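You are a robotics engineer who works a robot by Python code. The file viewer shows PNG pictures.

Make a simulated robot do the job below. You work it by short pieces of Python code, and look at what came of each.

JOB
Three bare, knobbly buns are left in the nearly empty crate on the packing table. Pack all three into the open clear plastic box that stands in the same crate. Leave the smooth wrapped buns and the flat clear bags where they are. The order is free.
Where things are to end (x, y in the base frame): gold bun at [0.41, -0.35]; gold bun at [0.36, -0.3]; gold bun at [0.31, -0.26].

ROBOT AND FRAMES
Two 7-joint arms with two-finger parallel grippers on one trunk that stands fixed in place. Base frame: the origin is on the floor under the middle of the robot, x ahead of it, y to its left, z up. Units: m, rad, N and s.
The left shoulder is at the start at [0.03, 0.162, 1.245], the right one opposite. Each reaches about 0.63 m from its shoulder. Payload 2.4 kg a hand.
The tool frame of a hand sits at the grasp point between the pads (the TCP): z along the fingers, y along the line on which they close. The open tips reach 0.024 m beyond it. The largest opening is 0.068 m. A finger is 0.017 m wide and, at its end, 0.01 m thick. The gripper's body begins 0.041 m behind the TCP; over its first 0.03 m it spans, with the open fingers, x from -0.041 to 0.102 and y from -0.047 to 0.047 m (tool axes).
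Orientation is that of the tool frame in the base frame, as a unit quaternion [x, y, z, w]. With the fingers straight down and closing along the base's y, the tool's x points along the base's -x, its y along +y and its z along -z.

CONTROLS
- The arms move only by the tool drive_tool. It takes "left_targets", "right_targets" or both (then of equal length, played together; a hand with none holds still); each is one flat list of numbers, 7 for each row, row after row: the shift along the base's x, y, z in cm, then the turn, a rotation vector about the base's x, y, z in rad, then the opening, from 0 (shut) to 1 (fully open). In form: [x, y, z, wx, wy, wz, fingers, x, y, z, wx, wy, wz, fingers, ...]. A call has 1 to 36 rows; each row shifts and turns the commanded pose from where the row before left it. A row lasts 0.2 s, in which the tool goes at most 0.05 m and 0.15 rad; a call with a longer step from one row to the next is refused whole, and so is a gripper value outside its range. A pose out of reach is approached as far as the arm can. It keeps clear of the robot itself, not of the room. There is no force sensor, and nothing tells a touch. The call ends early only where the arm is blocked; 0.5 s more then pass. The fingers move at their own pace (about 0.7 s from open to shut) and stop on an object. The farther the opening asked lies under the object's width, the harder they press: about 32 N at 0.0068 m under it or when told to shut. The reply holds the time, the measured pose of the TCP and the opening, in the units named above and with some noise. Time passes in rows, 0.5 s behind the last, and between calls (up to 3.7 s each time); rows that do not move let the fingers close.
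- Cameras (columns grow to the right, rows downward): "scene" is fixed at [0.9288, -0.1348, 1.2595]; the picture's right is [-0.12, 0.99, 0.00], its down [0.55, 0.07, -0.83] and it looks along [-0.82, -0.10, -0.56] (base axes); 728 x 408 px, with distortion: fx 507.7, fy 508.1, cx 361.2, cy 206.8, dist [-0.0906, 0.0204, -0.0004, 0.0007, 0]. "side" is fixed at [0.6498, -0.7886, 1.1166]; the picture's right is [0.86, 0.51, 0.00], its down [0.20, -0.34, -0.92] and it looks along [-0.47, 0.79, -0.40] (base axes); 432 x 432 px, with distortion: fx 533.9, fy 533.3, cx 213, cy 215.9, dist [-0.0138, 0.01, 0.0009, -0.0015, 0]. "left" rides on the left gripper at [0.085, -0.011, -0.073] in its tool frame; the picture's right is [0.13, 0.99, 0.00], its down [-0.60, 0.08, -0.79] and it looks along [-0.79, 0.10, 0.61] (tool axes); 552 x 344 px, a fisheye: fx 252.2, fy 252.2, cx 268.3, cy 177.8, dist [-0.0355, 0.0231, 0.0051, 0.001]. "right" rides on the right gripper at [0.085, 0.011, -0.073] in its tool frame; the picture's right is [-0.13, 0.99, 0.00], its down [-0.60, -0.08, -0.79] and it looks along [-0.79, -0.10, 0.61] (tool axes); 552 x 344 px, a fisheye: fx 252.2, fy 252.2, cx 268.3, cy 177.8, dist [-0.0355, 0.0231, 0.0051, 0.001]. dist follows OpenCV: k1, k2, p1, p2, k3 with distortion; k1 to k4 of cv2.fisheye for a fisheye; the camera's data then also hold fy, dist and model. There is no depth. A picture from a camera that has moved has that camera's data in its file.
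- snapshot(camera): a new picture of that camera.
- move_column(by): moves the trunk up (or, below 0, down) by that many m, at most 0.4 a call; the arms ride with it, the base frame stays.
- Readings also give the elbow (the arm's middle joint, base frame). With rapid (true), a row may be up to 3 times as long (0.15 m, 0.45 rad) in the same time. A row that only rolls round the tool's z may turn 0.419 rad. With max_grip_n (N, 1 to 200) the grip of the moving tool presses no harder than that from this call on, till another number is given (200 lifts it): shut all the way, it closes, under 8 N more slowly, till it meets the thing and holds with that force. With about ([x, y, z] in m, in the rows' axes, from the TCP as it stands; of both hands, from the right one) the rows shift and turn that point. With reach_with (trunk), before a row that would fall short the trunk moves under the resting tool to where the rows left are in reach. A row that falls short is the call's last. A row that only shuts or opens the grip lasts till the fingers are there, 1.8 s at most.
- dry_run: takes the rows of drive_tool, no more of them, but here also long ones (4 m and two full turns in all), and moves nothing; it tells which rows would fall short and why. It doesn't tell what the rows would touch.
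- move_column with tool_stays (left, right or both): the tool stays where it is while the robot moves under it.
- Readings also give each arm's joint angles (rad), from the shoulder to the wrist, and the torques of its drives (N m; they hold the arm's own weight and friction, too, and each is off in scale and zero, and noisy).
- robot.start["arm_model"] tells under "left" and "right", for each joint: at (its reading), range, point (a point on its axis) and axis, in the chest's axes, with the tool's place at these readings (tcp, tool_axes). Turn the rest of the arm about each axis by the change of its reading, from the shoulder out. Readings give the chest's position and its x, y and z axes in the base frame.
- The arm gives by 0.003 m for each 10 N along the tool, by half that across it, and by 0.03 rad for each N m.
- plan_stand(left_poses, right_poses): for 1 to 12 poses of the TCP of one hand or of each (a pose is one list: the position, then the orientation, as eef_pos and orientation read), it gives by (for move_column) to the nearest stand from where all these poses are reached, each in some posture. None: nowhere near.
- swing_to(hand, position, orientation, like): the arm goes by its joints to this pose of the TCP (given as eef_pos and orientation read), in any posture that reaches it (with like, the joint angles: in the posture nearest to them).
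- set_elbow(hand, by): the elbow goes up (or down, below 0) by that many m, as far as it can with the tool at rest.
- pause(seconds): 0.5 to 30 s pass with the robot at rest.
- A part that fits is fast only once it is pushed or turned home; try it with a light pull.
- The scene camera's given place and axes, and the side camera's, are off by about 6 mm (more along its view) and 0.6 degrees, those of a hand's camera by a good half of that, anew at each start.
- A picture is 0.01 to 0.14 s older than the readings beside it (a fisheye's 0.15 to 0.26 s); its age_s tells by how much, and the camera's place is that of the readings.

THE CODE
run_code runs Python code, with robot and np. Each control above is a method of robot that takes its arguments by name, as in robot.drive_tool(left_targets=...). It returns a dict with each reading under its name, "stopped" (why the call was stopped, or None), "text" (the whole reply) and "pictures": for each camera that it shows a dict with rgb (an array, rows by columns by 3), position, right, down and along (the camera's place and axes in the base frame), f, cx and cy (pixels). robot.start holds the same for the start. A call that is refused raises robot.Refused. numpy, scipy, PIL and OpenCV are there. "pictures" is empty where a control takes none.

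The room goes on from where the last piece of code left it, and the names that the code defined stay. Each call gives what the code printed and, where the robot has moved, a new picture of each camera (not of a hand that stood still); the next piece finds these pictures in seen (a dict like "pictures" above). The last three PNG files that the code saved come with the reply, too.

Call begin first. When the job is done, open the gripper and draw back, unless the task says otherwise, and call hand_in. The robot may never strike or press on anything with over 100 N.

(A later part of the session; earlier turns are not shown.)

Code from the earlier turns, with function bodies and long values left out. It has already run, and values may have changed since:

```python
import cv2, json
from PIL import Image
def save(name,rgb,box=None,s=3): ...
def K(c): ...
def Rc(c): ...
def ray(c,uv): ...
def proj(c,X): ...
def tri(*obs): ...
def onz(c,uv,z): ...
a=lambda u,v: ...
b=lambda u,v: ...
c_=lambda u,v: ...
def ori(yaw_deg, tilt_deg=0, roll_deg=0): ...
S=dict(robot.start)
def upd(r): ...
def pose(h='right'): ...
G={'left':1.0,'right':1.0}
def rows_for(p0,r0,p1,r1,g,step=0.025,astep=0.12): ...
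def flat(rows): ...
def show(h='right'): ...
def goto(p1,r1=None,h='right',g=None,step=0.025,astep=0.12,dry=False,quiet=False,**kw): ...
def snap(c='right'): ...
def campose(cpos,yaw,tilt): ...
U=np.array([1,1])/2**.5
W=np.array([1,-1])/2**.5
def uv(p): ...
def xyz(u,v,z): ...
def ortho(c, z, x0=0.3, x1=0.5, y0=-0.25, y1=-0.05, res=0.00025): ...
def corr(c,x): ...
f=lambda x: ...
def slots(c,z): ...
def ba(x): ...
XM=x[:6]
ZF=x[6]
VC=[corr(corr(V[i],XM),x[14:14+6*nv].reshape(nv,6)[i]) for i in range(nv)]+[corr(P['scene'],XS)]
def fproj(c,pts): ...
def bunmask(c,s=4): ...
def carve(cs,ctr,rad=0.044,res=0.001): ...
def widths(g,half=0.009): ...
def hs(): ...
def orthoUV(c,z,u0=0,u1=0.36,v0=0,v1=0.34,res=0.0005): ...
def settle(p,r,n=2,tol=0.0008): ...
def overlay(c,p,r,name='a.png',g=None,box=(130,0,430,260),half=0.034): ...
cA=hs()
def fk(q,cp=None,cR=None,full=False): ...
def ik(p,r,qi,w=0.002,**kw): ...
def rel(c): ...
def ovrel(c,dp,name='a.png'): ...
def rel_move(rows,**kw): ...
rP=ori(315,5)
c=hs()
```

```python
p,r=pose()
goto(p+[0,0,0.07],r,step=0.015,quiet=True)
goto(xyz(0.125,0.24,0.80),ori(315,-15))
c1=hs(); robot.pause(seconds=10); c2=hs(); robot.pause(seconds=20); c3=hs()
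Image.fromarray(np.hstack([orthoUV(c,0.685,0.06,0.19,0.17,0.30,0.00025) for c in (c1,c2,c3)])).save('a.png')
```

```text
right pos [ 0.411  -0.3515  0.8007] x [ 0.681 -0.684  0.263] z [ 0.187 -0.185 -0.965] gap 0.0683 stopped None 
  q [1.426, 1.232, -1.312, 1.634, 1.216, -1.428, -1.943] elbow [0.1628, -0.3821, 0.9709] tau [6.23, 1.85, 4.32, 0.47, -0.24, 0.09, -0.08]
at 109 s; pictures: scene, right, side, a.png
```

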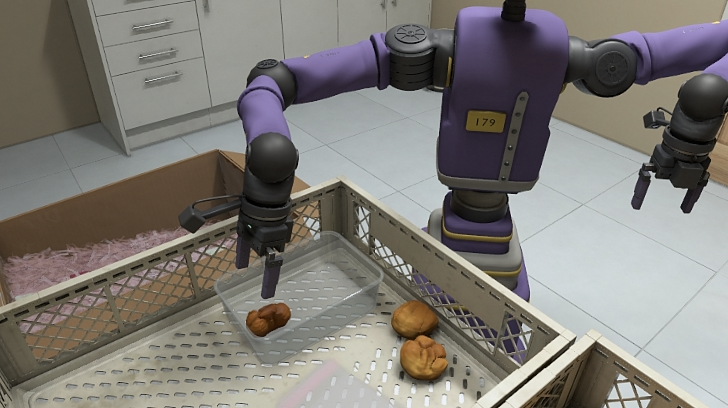

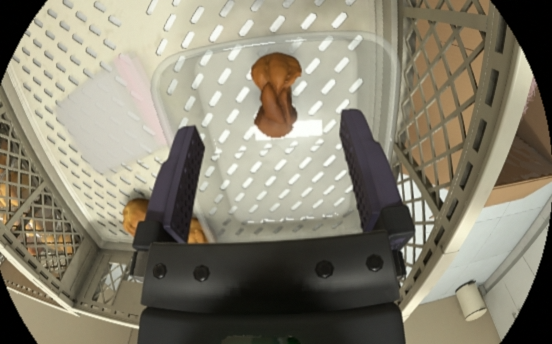

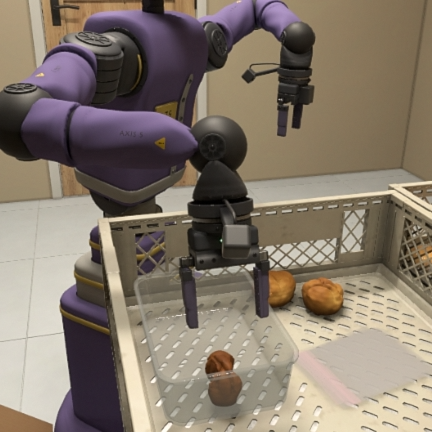

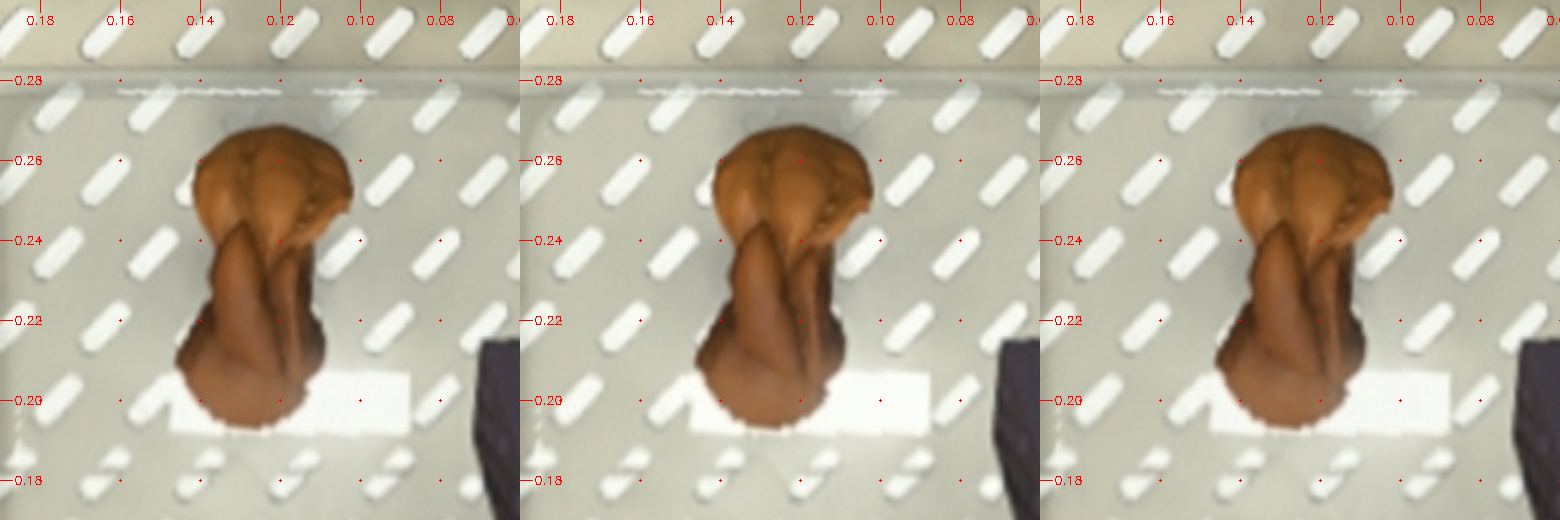

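```python
goto(xyz(0.28,0.14,0.83),ori(300,-10),quiet=True)
N=[]
goto(xyz(0.29,0.10,0.80),ori(315,-22)); N.append(hs())
goto(xyz(0.28,0.11,0.79),ori(260,-15)); N.append(hs())
goto(xyz(0.30,0.10,0.79),ori(225,-15)); N.append(hs())
Image.fromarray(np.hstack([orthoUV(c,0.684,0.21,0.37,0.0,0.14,0.00025) for c in N])).save('a.png')
Image.fromarray(np.vstack([cv2.resize(c['rgb'][:220,110:440],None,fx=3,fy=3,interpolation=cv2.INTER_CUBIC) for c in N[1:]])).save('b.png')
```

```text
right pos [ 0.4296 -0.1353  0.8002] x [ 0.659 -0.652  0.375] z [ 0.268 -0.263 -0.927] gap 0.0683 stopped None 
  q [1.517, 0.628, -1.442, 1.791, 1.025, -1.733, -1.248] elbow [0.2662, -0.2814, 0.9524] tau [8.77, 0.88, 4.26, 0.74, -0.31, -0.07, -0.09]
right pos [ 0.4275 -0.1483  0.7902] x [-0.173 -0.95   0.262] z [-0.046 -0.258 -0.965] gap 0.0683 stopped None 
  q [1.531, 0.548, -1.436, 1.478, 1.258, -1.806, -0.49] elbow [0.2752, -0.2667, 0.9545] tau [9.56, 0.18, 3.75, 1.06, -0.21, -0.26, -0.04]
right pos [ 0.4372 -0.1261  0.7909] x [-0.683 -0.68   0.266] z [-0.188 -0.189 -0.964] gap 0.0683 stopped None 
  q [1.552, 0.407, -1.424, 1.201, 1.377, -1.834, -0.002] elbow [0.2888, -0.2346, 0.9584] tau [9.49, 0.79, 3.74, 1.04, -0.06, -0.19, -0.07]
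at 118 s; pictures: scene, right, side, a.png, b.png
```

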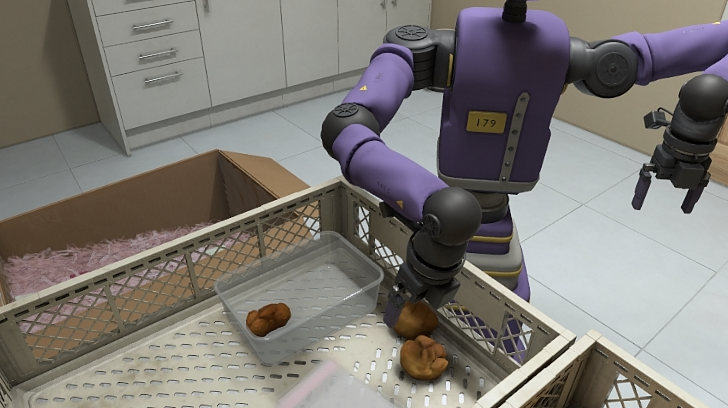

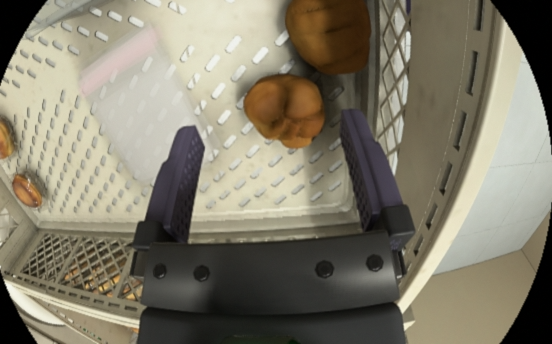

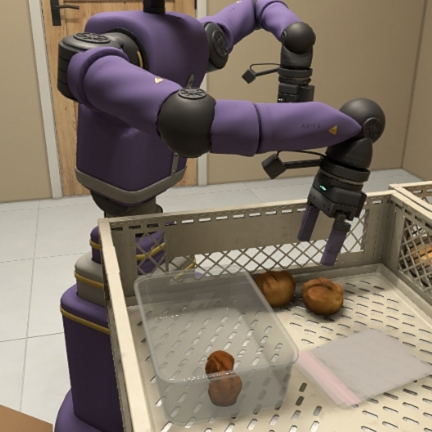

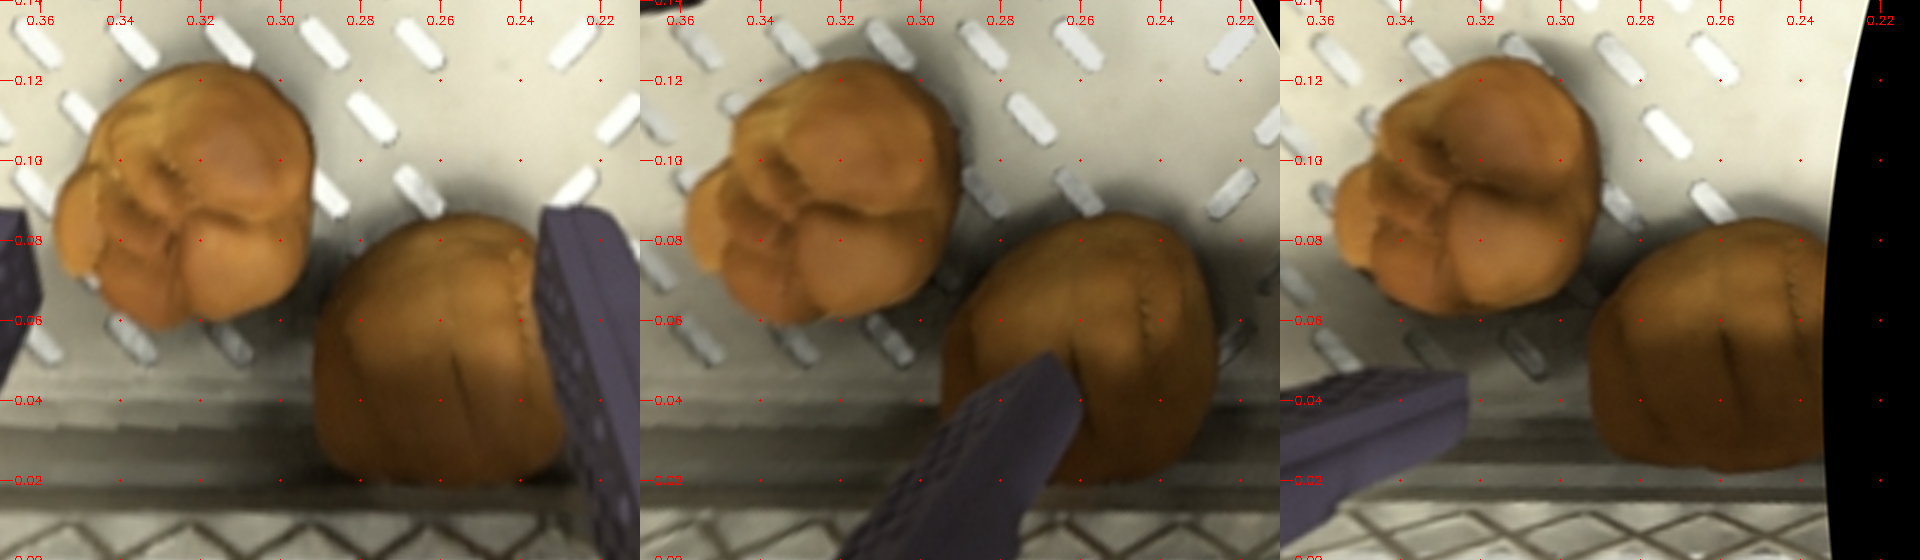

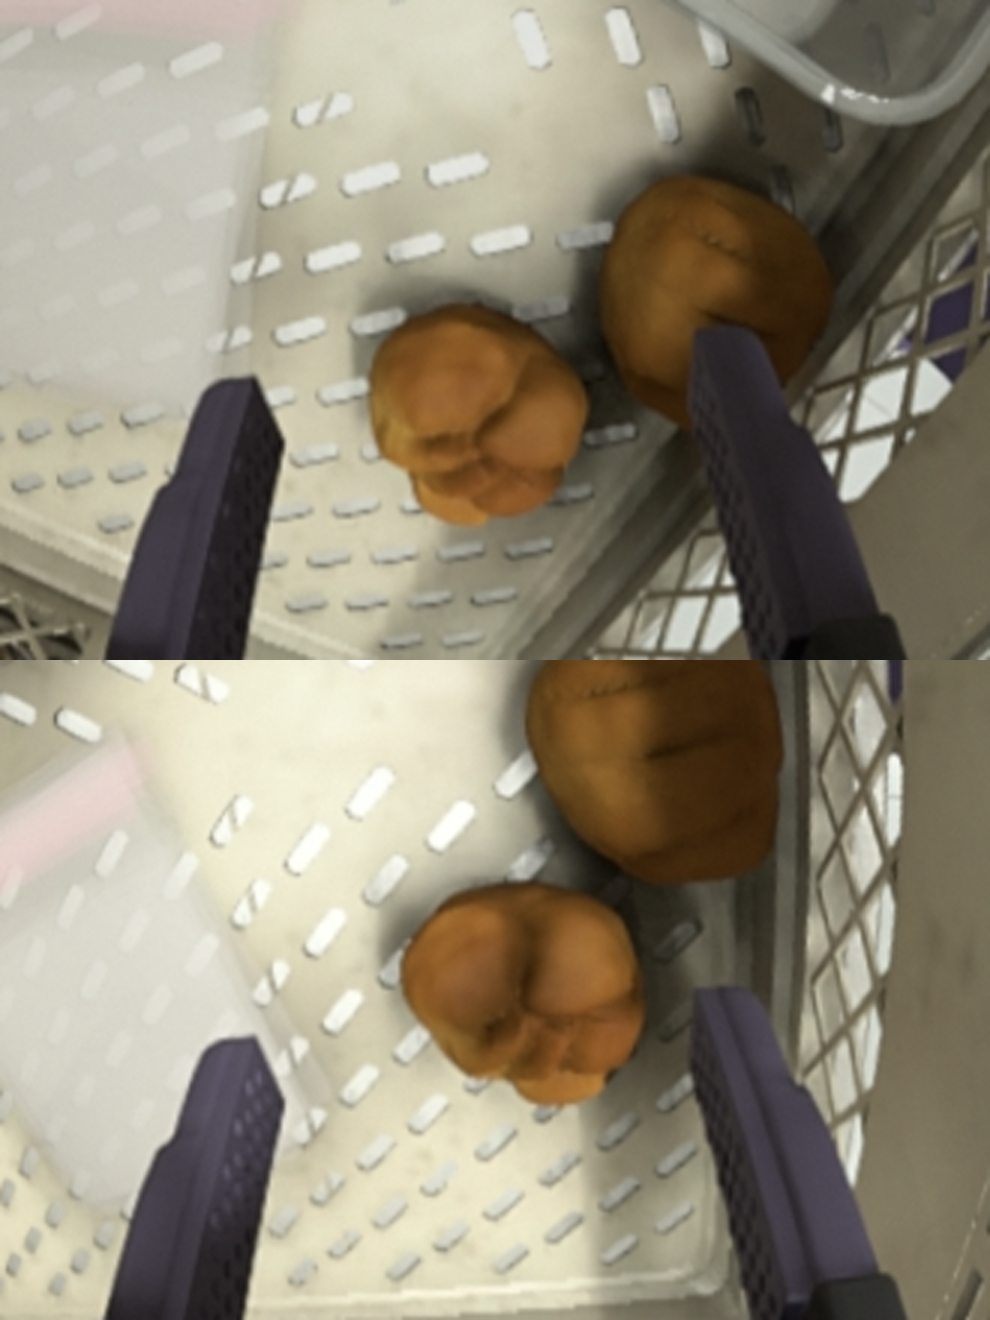

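```python
from scipy import ndimage as ndi
def carve2(cs,ctr,rad=0.040,zc=0.686):
    res=0.001
    g=np.mgrid[-rad:rad:res,-rad:rad:res,ZF:ZF+0.056:res].reshape(3,-1).T+[ctr[0],ctr[1],0]
    g=g[np.linalg.norm(g-[ctr[0],ctr[1],zc],axis=1)<rad]
    for c in cs:
        m,fg=bunmask(c); m=cv2.dilate(m.astype(np.uint8),np.ones((3,3)))>0
        q=np.round(fproj(c,g)*4+1.5).astype(int)
        ins=(q[:,0]>=0)&(q[:,0]<m.shape[1])&(q[:,1]>=0)&(q[:,1]<m.shape[0])
        keep=~ins; keep[ins]=(m|fg)[q[ins,1],q[ins,0]]; g=g[keep]
    return g
HC=carve2(N+[VC[3],VC[4],cA,VC[5]],(0.444,-0.105)); print('C'); widths(HC)
HB=carve2(N+[VC[3],VC[4],VC[2],cA,VC[5]],(0.372,-0.121),0.043); print('B'); widths(HB)
def hullpic(g,c):
    out=[]
    for ax in ((U,'u'),(W,'v')):
        im=np.zeros((400,500),np.uint8); s=(g[:,:2]-np.array(c))@ax[0]
        for a,z in zip(s,g[:,2]): cv2.circle(im,(int(250+a*5000),int(380-(z-ZF)*5000)),3,255,-1)
        out.append(im)
    return np.hstack(out)
Image.fromarray(np.vstack([hullpic(HC,(0.444,-0.105)),hullpic(HB,(0.372,-0.121))])).save('a.png')
```

```text
C
centre [ 0.443  -0.104   0.6907] uv [0.321  0.0891] top 0.7187 mean [ 0.4437 -0.107   0.686 ]
  dir 0 w 0.0645 mid -0.0000  z of ends 0.673 0.676
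  dir 15 w 0.0642 mid 0.0006  z of ends 0.688 0.671
  dir 30 w 0.0624 mid 0.0002  z of ends 0.692 0.690
  dir 45 w 0.0634 mid 0.0011  z of ends 0.708 0.678
  dir 60 w 0.0684 mid 0.0012  z of ends 0.689 0.682
  dir 75 w 0.0706 mid 0.0002  z of ends 0.688 0.682
  dir 90 w 0.0705 mid 0.0000  z of ends 0.692 0.669
  dir 105 w 0.0721 mid -0.0011  z of ends 0.695 0.669
  dir 120 w 0.0713 mid -0.0012  z of ends 0.692 0.670
  dir 135 w 0.0677 mid -0.0018  z of ends 0.685 0.666
  dir 150 w 0.0664 mid -0.0015  z of ends 0.679 0.667
  dir 165 w 0.0665 mid -0.0005  z of ends 0.676 0.668
B
centre [ 0.3755 -0.12    0.6907] uv [0.262  0.0527] top 0.7187 mean [ 0.3767 -0.125   0.6814]
  dir 0 w 0.0775 mid -0.0000  z of ends 0.667 0.687
  dir 15 w 0.0795 mid -0.0003  z of ends 0.673 0.687
  dir 30 w 0.0767 mid 0.0005  z of ends 0.668 0.686
  dir 45 w 0.0684 mid -0.0032  z of ends 0.677 0.669
  dir 60 w 0.0704 mid -0.0022  z of ends 0.674 0.664
  dir 75 w 0.0707 mid -0.0026  z of ends 0.674 0.663
  dir 90 w 0.0705 mid -0.0010  z of ends 0.679 0.680
  dir 105 w 0.0757 mid 0.0004  z of ends 0.690 0.668
  dir 120 w 0.0740 mid 0.0007  z of ends 0.695 0.666
  dir 135 w 0.0705 mid 0.0021  z of ends 0.694 0.664
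  dir 150 w 0.0673 mid 0.0038  z of ends 0.681 0.663
  dir 165 w 0.0653 mid 0.0036  z of ends 0.708 0.663
at 118 s; pictures: a.png
```

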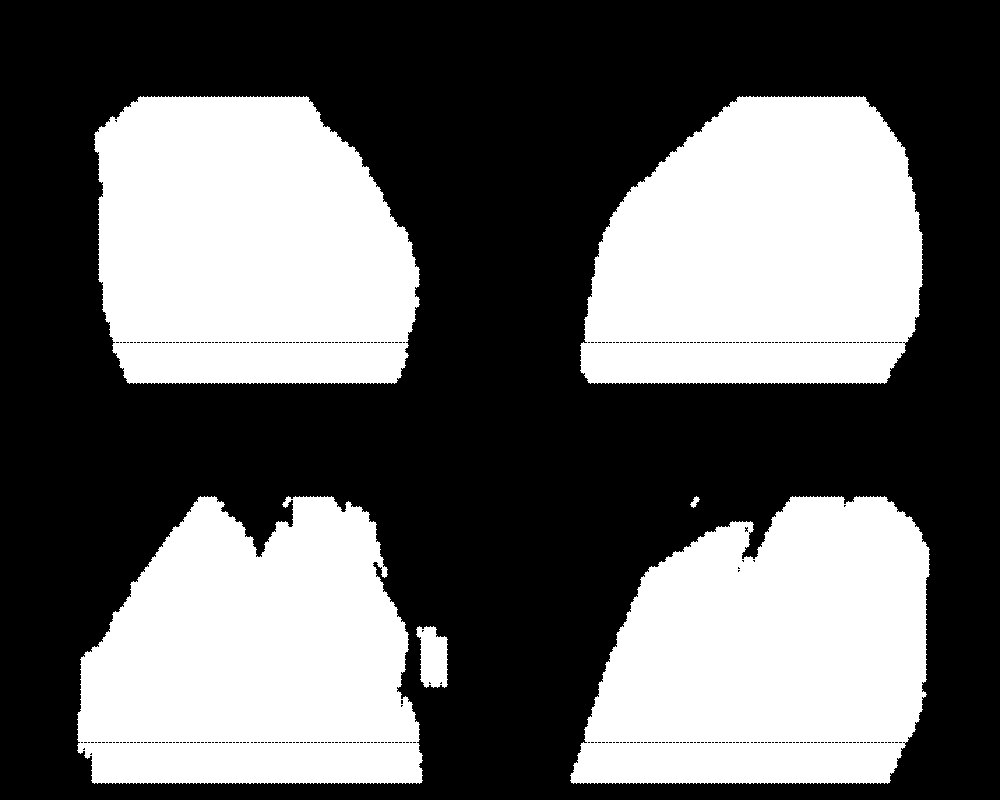

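```python
rC=ori(305,4); pC=xyz(0.3232,0.094,0.694)
goto(pC+[0,0,0.10],rC)
print(robot.set_elbow(hand='right',by=0.02)['right_elbow']); upd(robot.pause(seconds=0.5))
goto(pC,rC,dry=True)
goto(pC+[0,0,0.05],rC,step=0.012)
c=hs(); ovrel(c,[0,0,pC[2]-pose()[0][2]]); cC=c
HC=carve2(N+[VC[3],VC[4],cA,VC[5],cC],(0.444,-0.105)); t=rC.inv().apply(HC-pC); k=(np.abs(t[:,0])<0.009)&(HC[:,2]<0.70); print('y range',t[k,1].min(),t[k,1].max(),'x',t[:,0].min(),t[:,0].max()); print(pC,pose()[0])
```

```text
right pos [ 0.4471 -0.1059  0.7931] x [ 0.577 -0.813 -0.076] z [-0.041  0.064 -0.997] gap 0.0683 stopped None 
  q [1.539, 0.525, -1.384, 1.36, 1.45, -1.593, -1.374] elbow [0.278, -0.2631, 0.9556] tau [9.76, 0.9, 4.12, 0.96, 0.0, -0.04, -0.03]
[0.2821, -0.2604, 0.9783]
every row is in reach
right pos [ 0.449  -0.105   0.7445] x [ 0.572 -0.817 -0.073] z [-0.04   0.061 -0.997] gap 0.0683 stopped None 
  q [1.543, 0.503, -1.595, 1.288, 1.503, -1.386, -1.395] elbow [0.2783, -0.2538, 0.9546] tau [9.9, 0.16, 4.06, 0.46, 0.04, -0.08, -0.09]
y range -0.028467012549512012 0.03313934137357528 x -0.03626406157762433 0.032165460657739474
[ 0.44800495 -0.10593113  0.694     ] [ 0.449  -0.105   0.7445]
at 124 s; pictures: scene, right, side, a.png
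```

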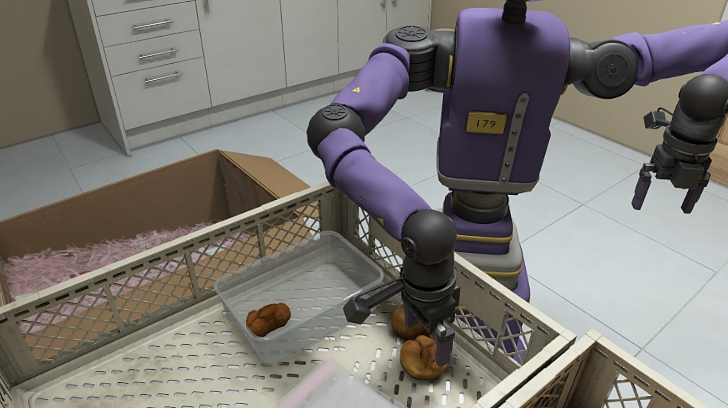

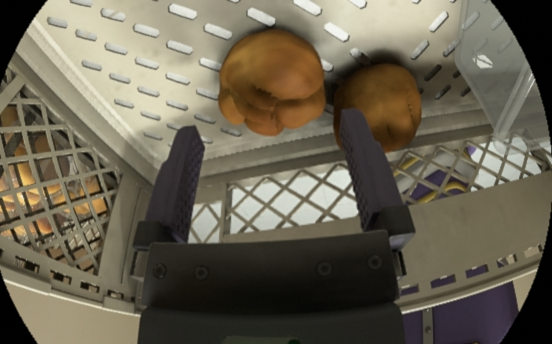

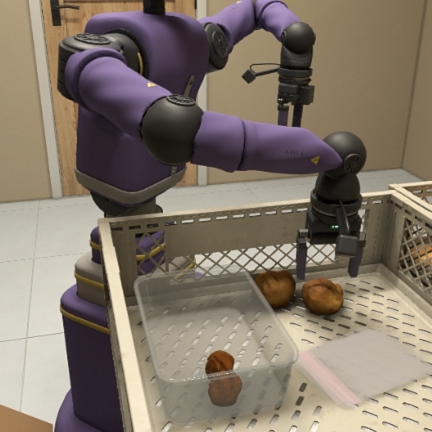

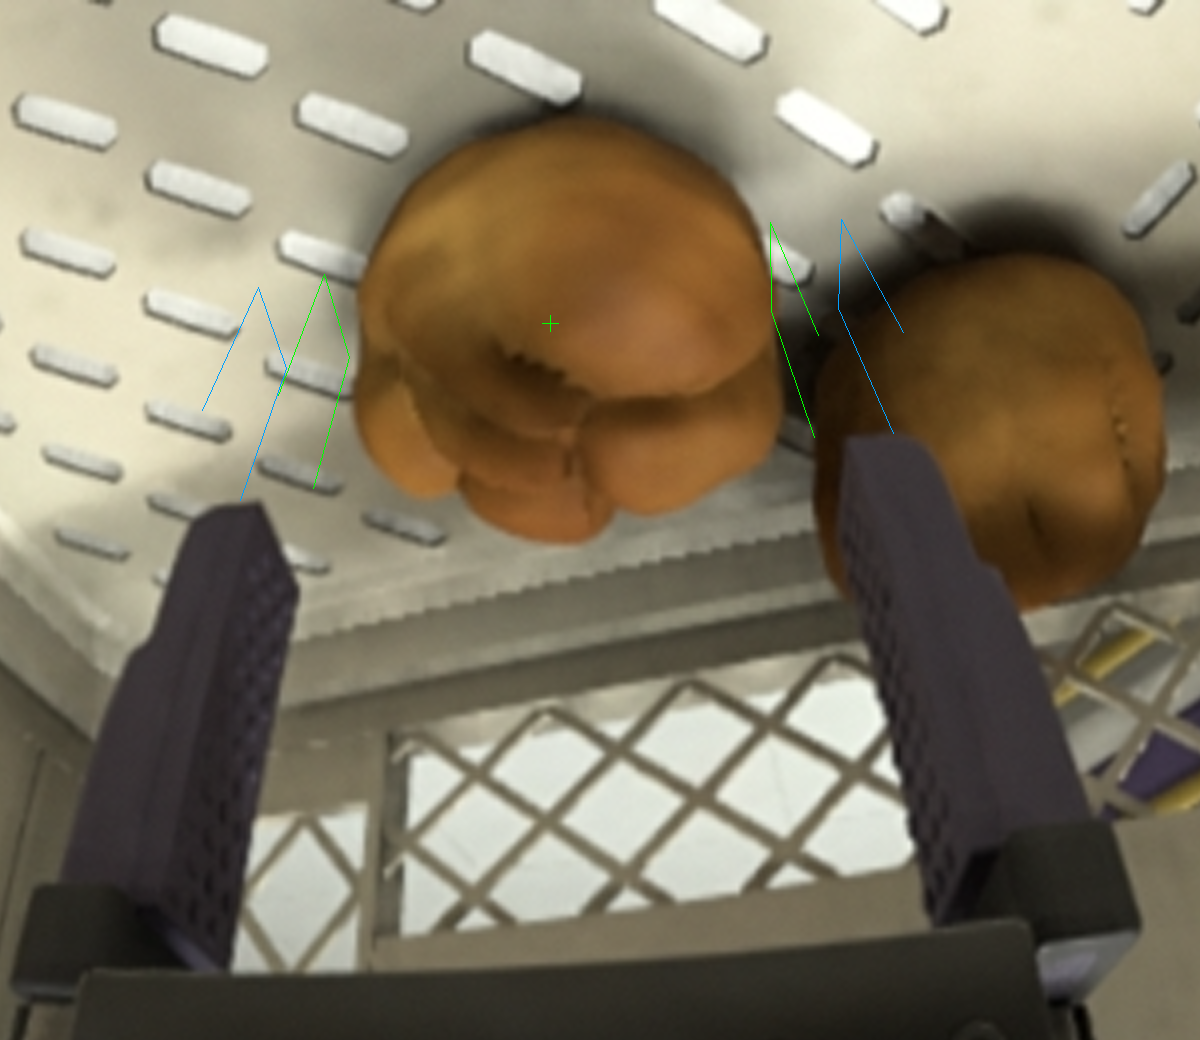

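```python
d=rC.apply([-0.001,0.0027,0])*100
rel_move([[d[0],d[1],-0.5,0,0,0,1]]+[[0,0,-0.6,0,0,0,1]]*3)
c=hs(); ovrel(c,[0,0,pC[2]-pose()[0][2]])
```

```text
right pos [ 0.4454 -0.1056  0.7217] x [ 0.572 -0.817 -0.073] z [-0.04   0.061 -0.997] gap 0.0683 stopped None 
  q [1.494, 0.492, -1.606, 1.264, 1.473, -1.34, -1.403] elbow [0.2788, -0.2497, 0.943] tau [9.17, 0.18, 3.93, 0.61, -0.04, 0.03, -0.1]
at 126 s; pictures: scene, right, side, a.png
```

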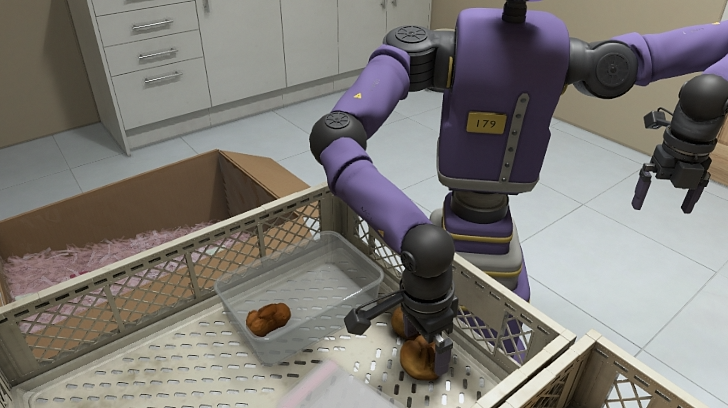

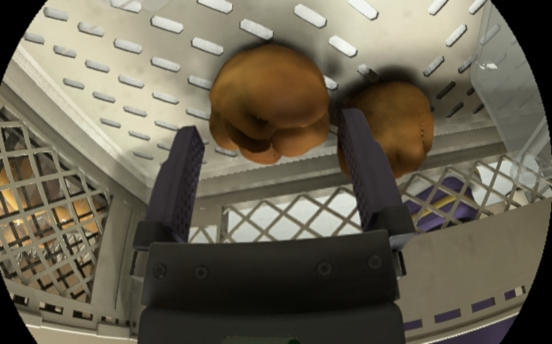

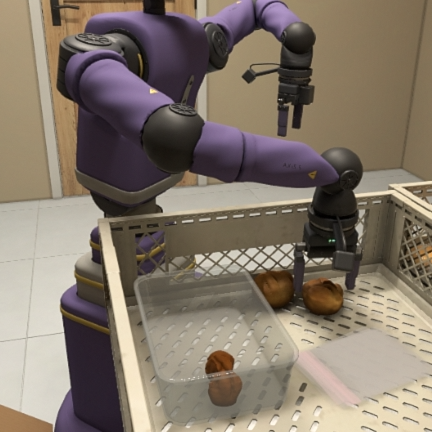

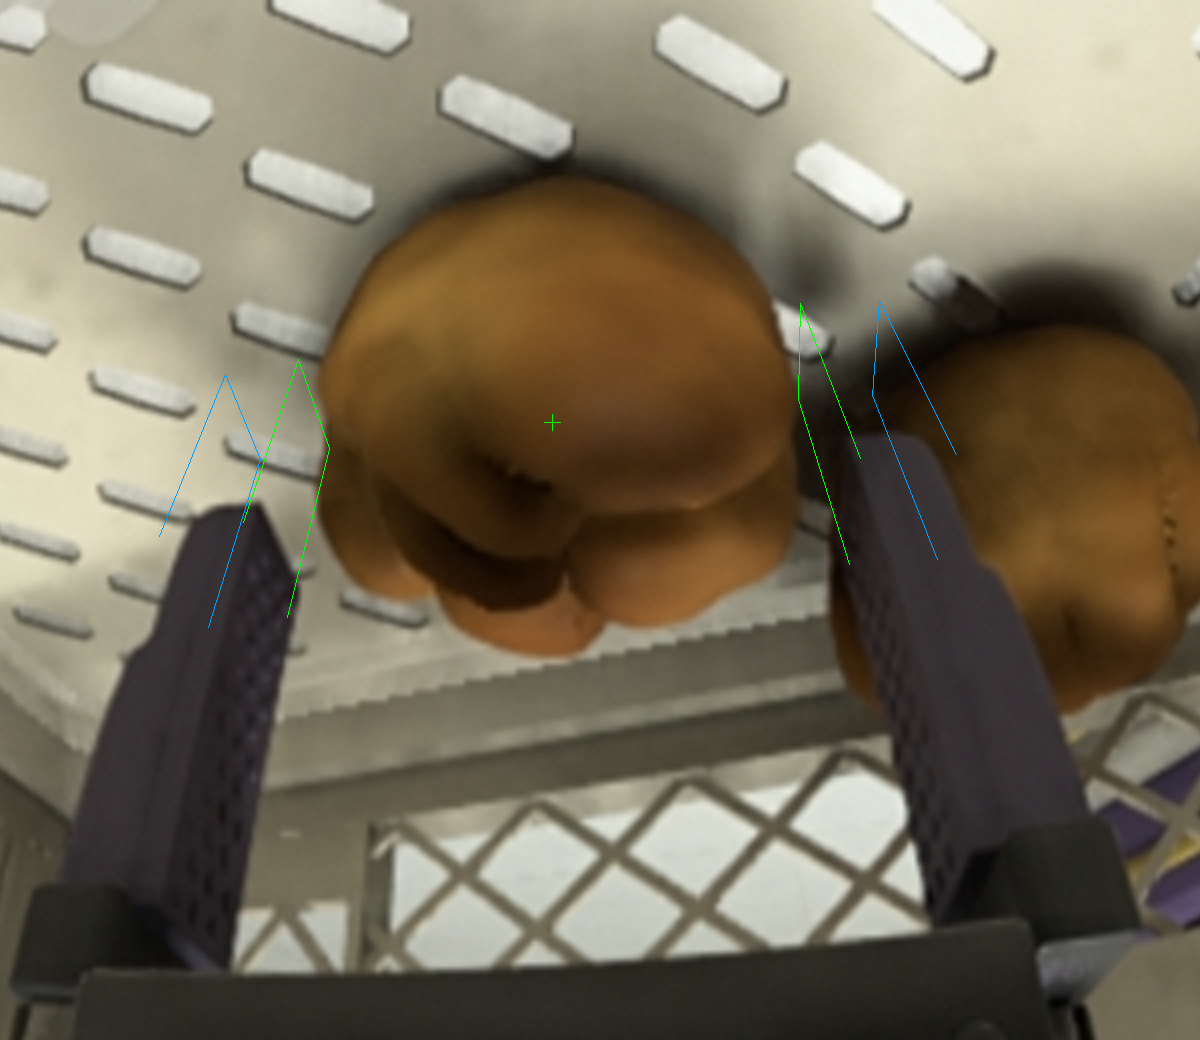

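```python
d=rC.apply([0.002,0.0003,0])*100
rel_move([[d[0],d[1],-0.3,0,0,0,1]]+[[0,0,-0.5,0,0,0,1]]*5)
c=hs(); ovrel(c,[0,0,0]); c_open=c
```

```text
right pos [ 0.4468 -0.1073  0.6934] x [ 0.572 -0.817 -0.073] z [-0.04   0.061 -0.997] gap 0.0683 stopped None 
  q [1.429, 0.452, -1.614, 1.171, 1.447, -1.281, -1.45] elbow [0.277, -0.2425, 0.9224] tau [9.06, 0.1, 3.58, 0.45, -0.09, 0.02, -0.1]
at 128 s; pictures: scene, right, side, a.png
```

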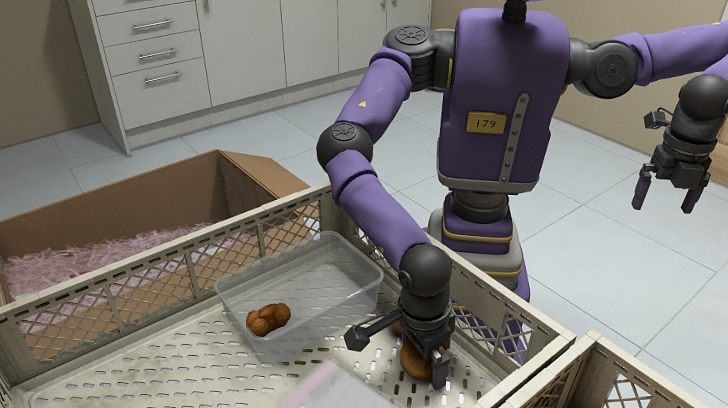

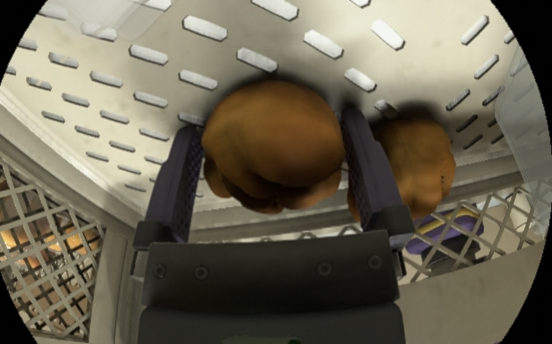

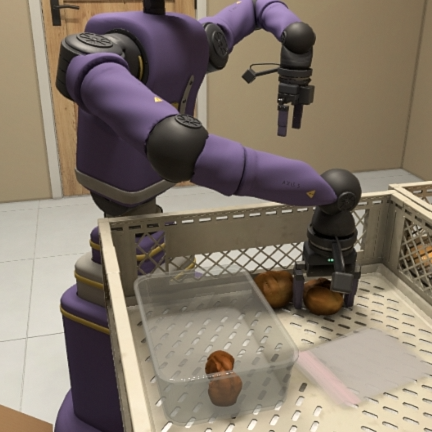

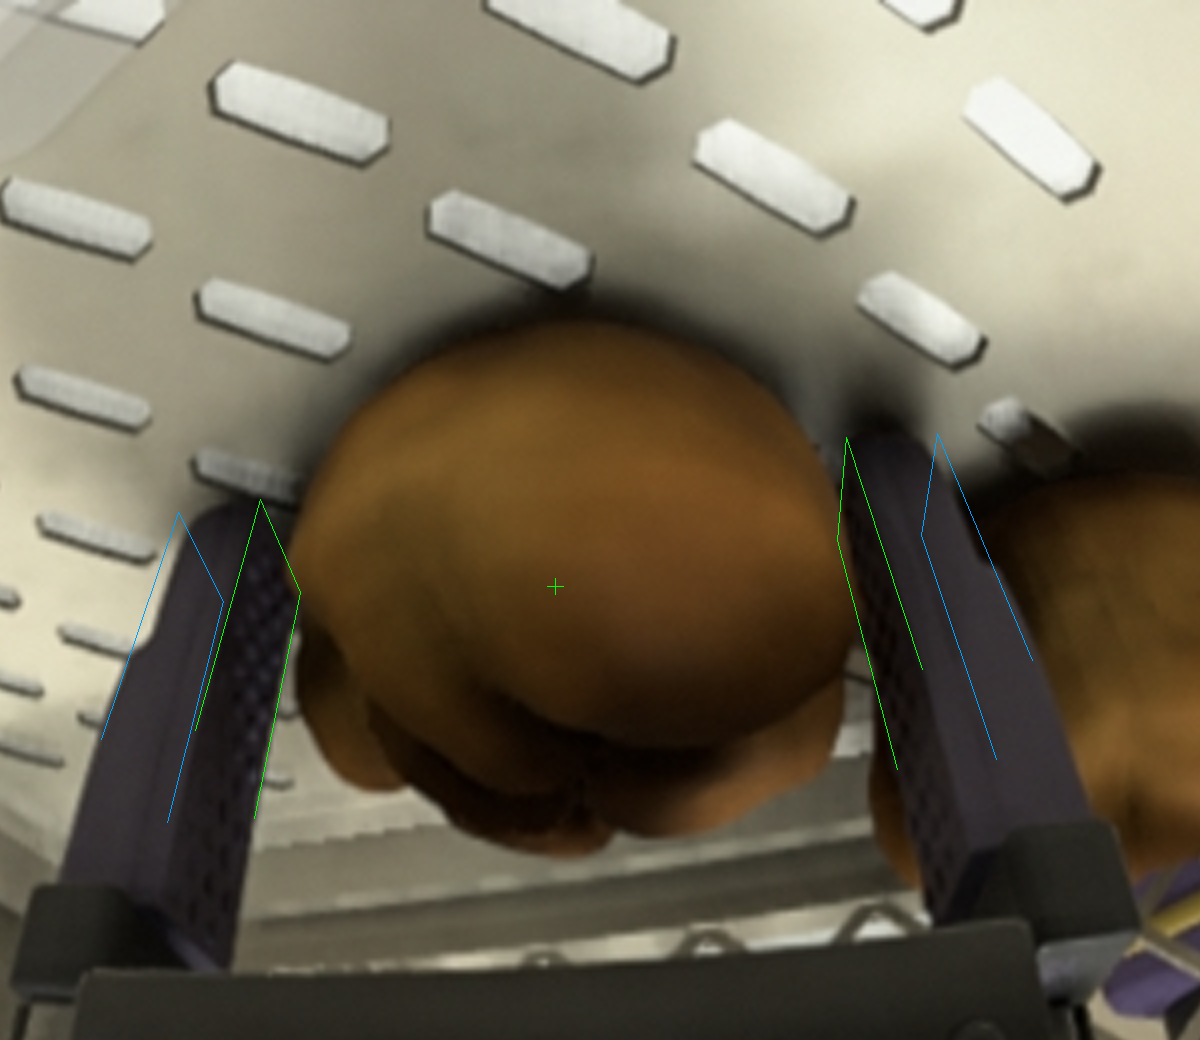

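```python
g=0.054/0.0682
rel_move([[0,0,0,0,0,0,g]]*3,max_grip_n=1.5)
c=hs(); print(S['right_finger_gap']); save('a.png',c['rgb'],(130,0,430,260),4)
```

```text
right pos [ 0.4458 -0.1073  0.6921] x [ 0.572 -0.817 -0.07 ] z [-0.04   0.057 -0.998] gap 0.0536 stopped None 
  q [1.431, 0.456, -1.614, 1.18, 1.442, -1.283, -1.443] elbow [0.2775, -0.2453, 0.9249] tau [9.37, 0.47, 3.62, 0.73, -0.02, -0.01, -0.07]
0.0536
at 130 s; pictures: scene, right, side, a.png
```

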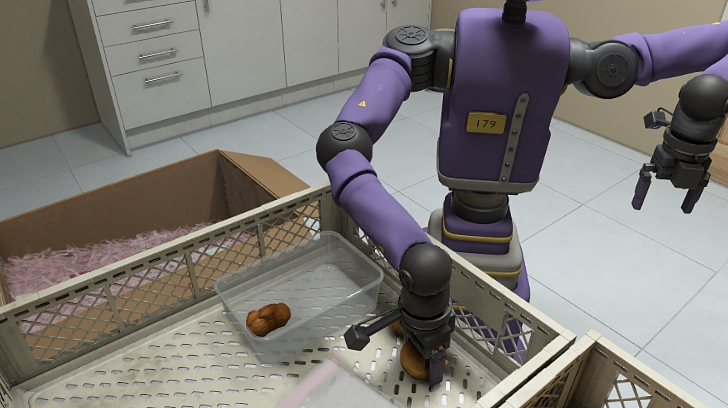

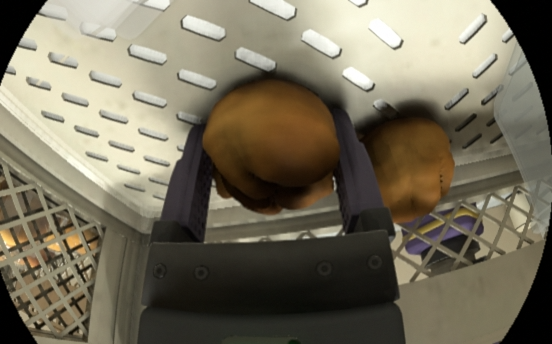

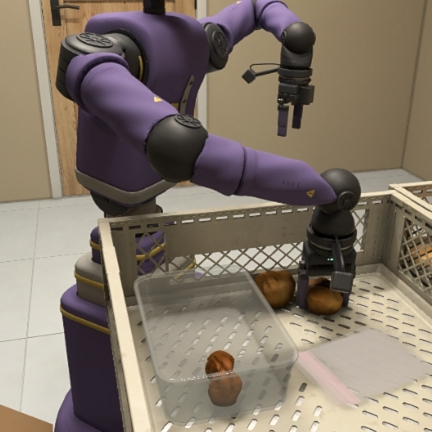

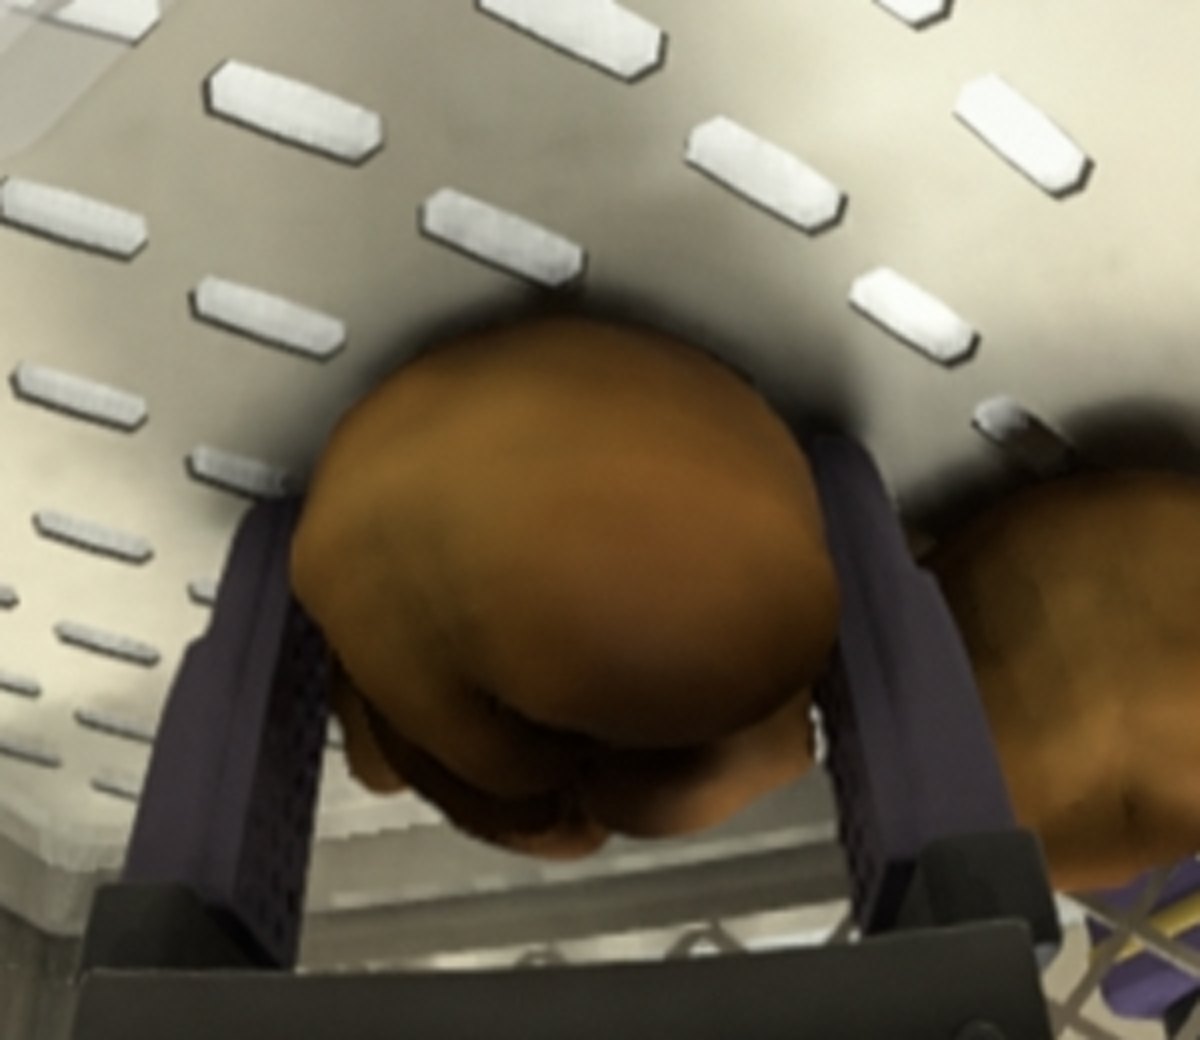

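```python
c0=c
rel_move([[0,0,0.3,0,0,0,g]]*4)
robot.pause(seconds=1.0); c=hs(); print(S['right_finger_gap'])
Image.fromarray(cv2.resize(np.hstack([c0['rgb'][40:250,150:400],c['rgb'][40:250,150:400]]),None,fx=3.5,fy=3.5,interpolation=cv2.INTER_CUBIC)).save('a.png')
```

```text
right pos [ 0.4452 -0.1084  0.7058] x [ 0.572 -0.817 -0.07 ] z [-0.04   0.057 -0.998] gap 0.0536 stopped None 
  q [1.473, 0.471, -1.646, 1.21, 1.477, -1.288, -1.431] elbow [0.278, -0.2453, 0.9321] tau [9.46, 0.03, 3.5, 0.37, 0.03, 0.05, -0.1]
0.0536
at 133 s; pictures: scene, right, side, a.png
```

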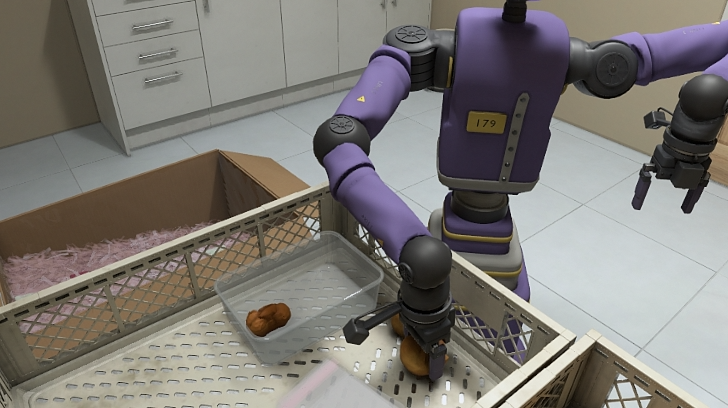

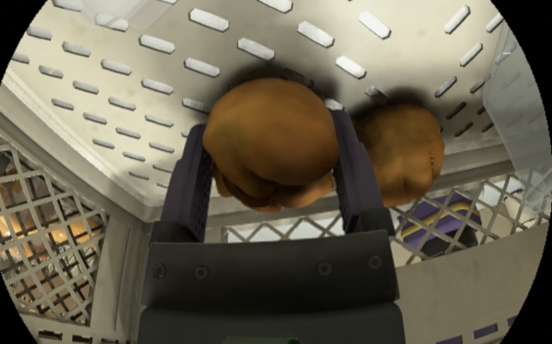

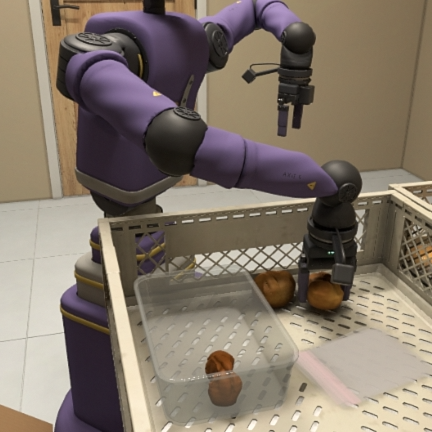

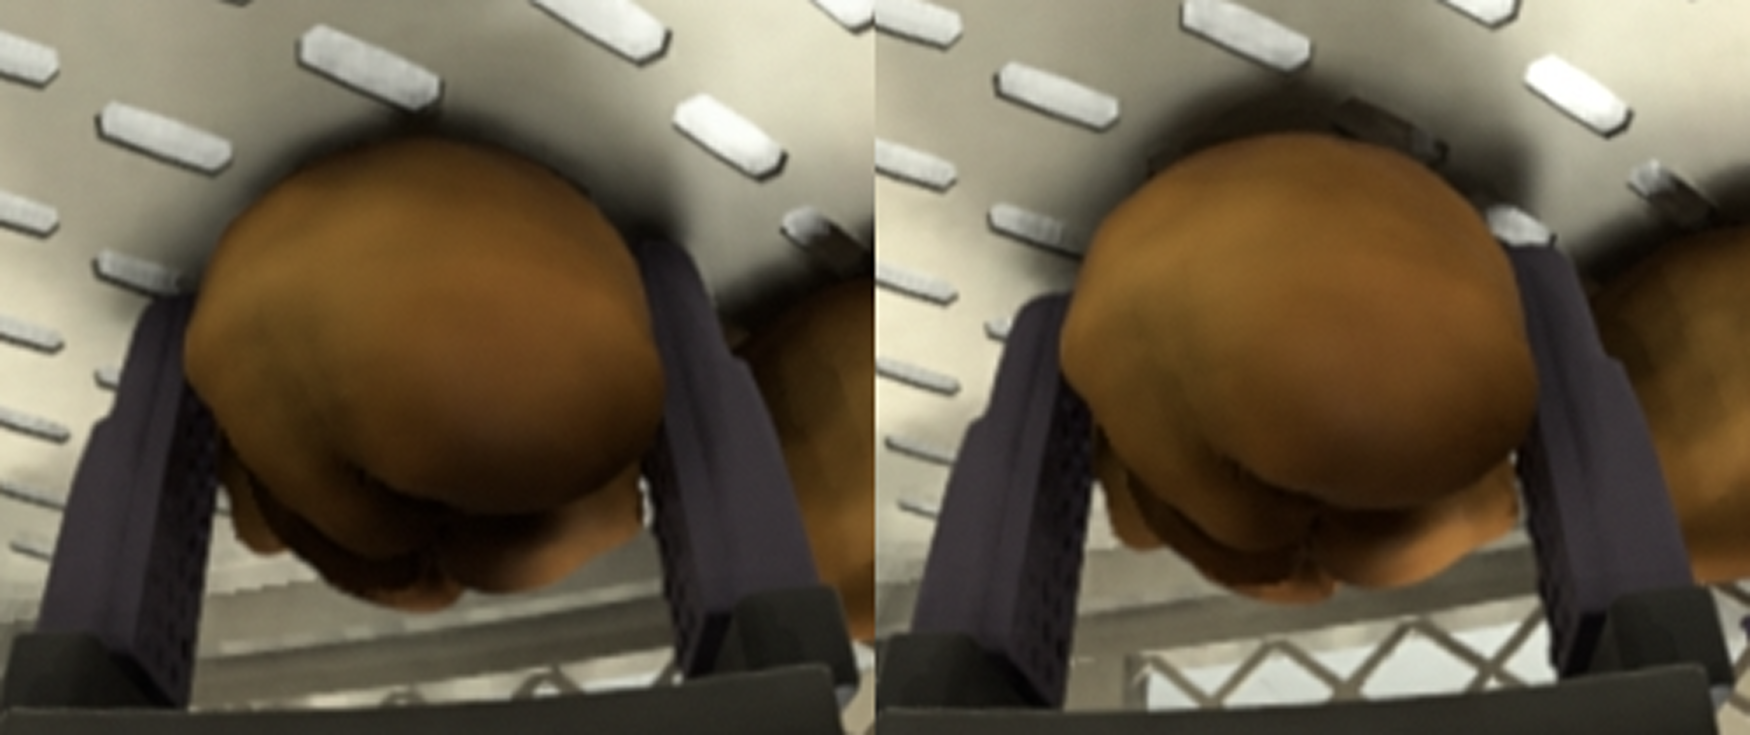

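```python
def glide(p1,r1=None,step=0.015,astep=0.06,**kw):
    p0,r0=pose(); r1=r0 if r1 is None else r1
    d=np.array(p1,float)-p0; w=(r1*r0.inv()).as_rotvec()
    n=int(min(36,max(2,np.ceil(1.5*np.linalg.norm(d)/step),np.ceil(1.5*np.linalg.norm(w)/astep))))
    t=np.linspace(0,1,n+1); s=np.diff(3*t**2-2*t**3)
    return rel_move([[*(d*k*100),*(w*k),G['right']] for k in s],**kw)
p,r=pose()
glide([p[0]+0.003,p[1]-0.003,0.787])
c=corr(snap(),XM)
m0=bunmask(c0)[0][300:860,820:1340]; m1=bunmask(c)[0][300:860,820:1340]; iou=(m0&m1).sum()/(m0|m1).sum(); print('iou',iou)
rP=ori(312,8)
if iou>0.85:
    glide(xyz(0.113,0.104,0.787),rP,step=0.022)
    c=hs(); save('a.png',c['rgb'],(100,0,460,260),3)
    goto(xyz(0.113,0.103,0.696),rP,dry=True)
```

```text
right pos [ 0.4506 -0.1107  0.7869] x [ 0.572 -0.817 -0.07 ] z [-0.04   0.057 -0.998] gap 0.0536 stopped None 
  q [1.628, 0.536, -1.56, 1.333, 1.552, -1.484, -1.386] elbow [0.2789, -0.2611, 0.9722] tau [9.92, 0.81, 4.18, 0.55, -0.03, -0.09, -0.04]
iou 0.9491870846702058
right pos [ 0.304  -0.2621  0.7868] x [ 0.662 -0.736 -0.143] z [-0.094  0.107 -0.99 ] gap 0.0536 stopped None 
  q [1.538, 1.395, -1.548, 2.049, 1.599, -1.435, -1.662] elbow [0.1298, -0.3929, 0.989] tau [5.21, 1.01, 4.17, 0.59, 0.03, -0.03, -0.06]
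every row is in reach
at 140 s; pictures: scene, right, side, a.png
```

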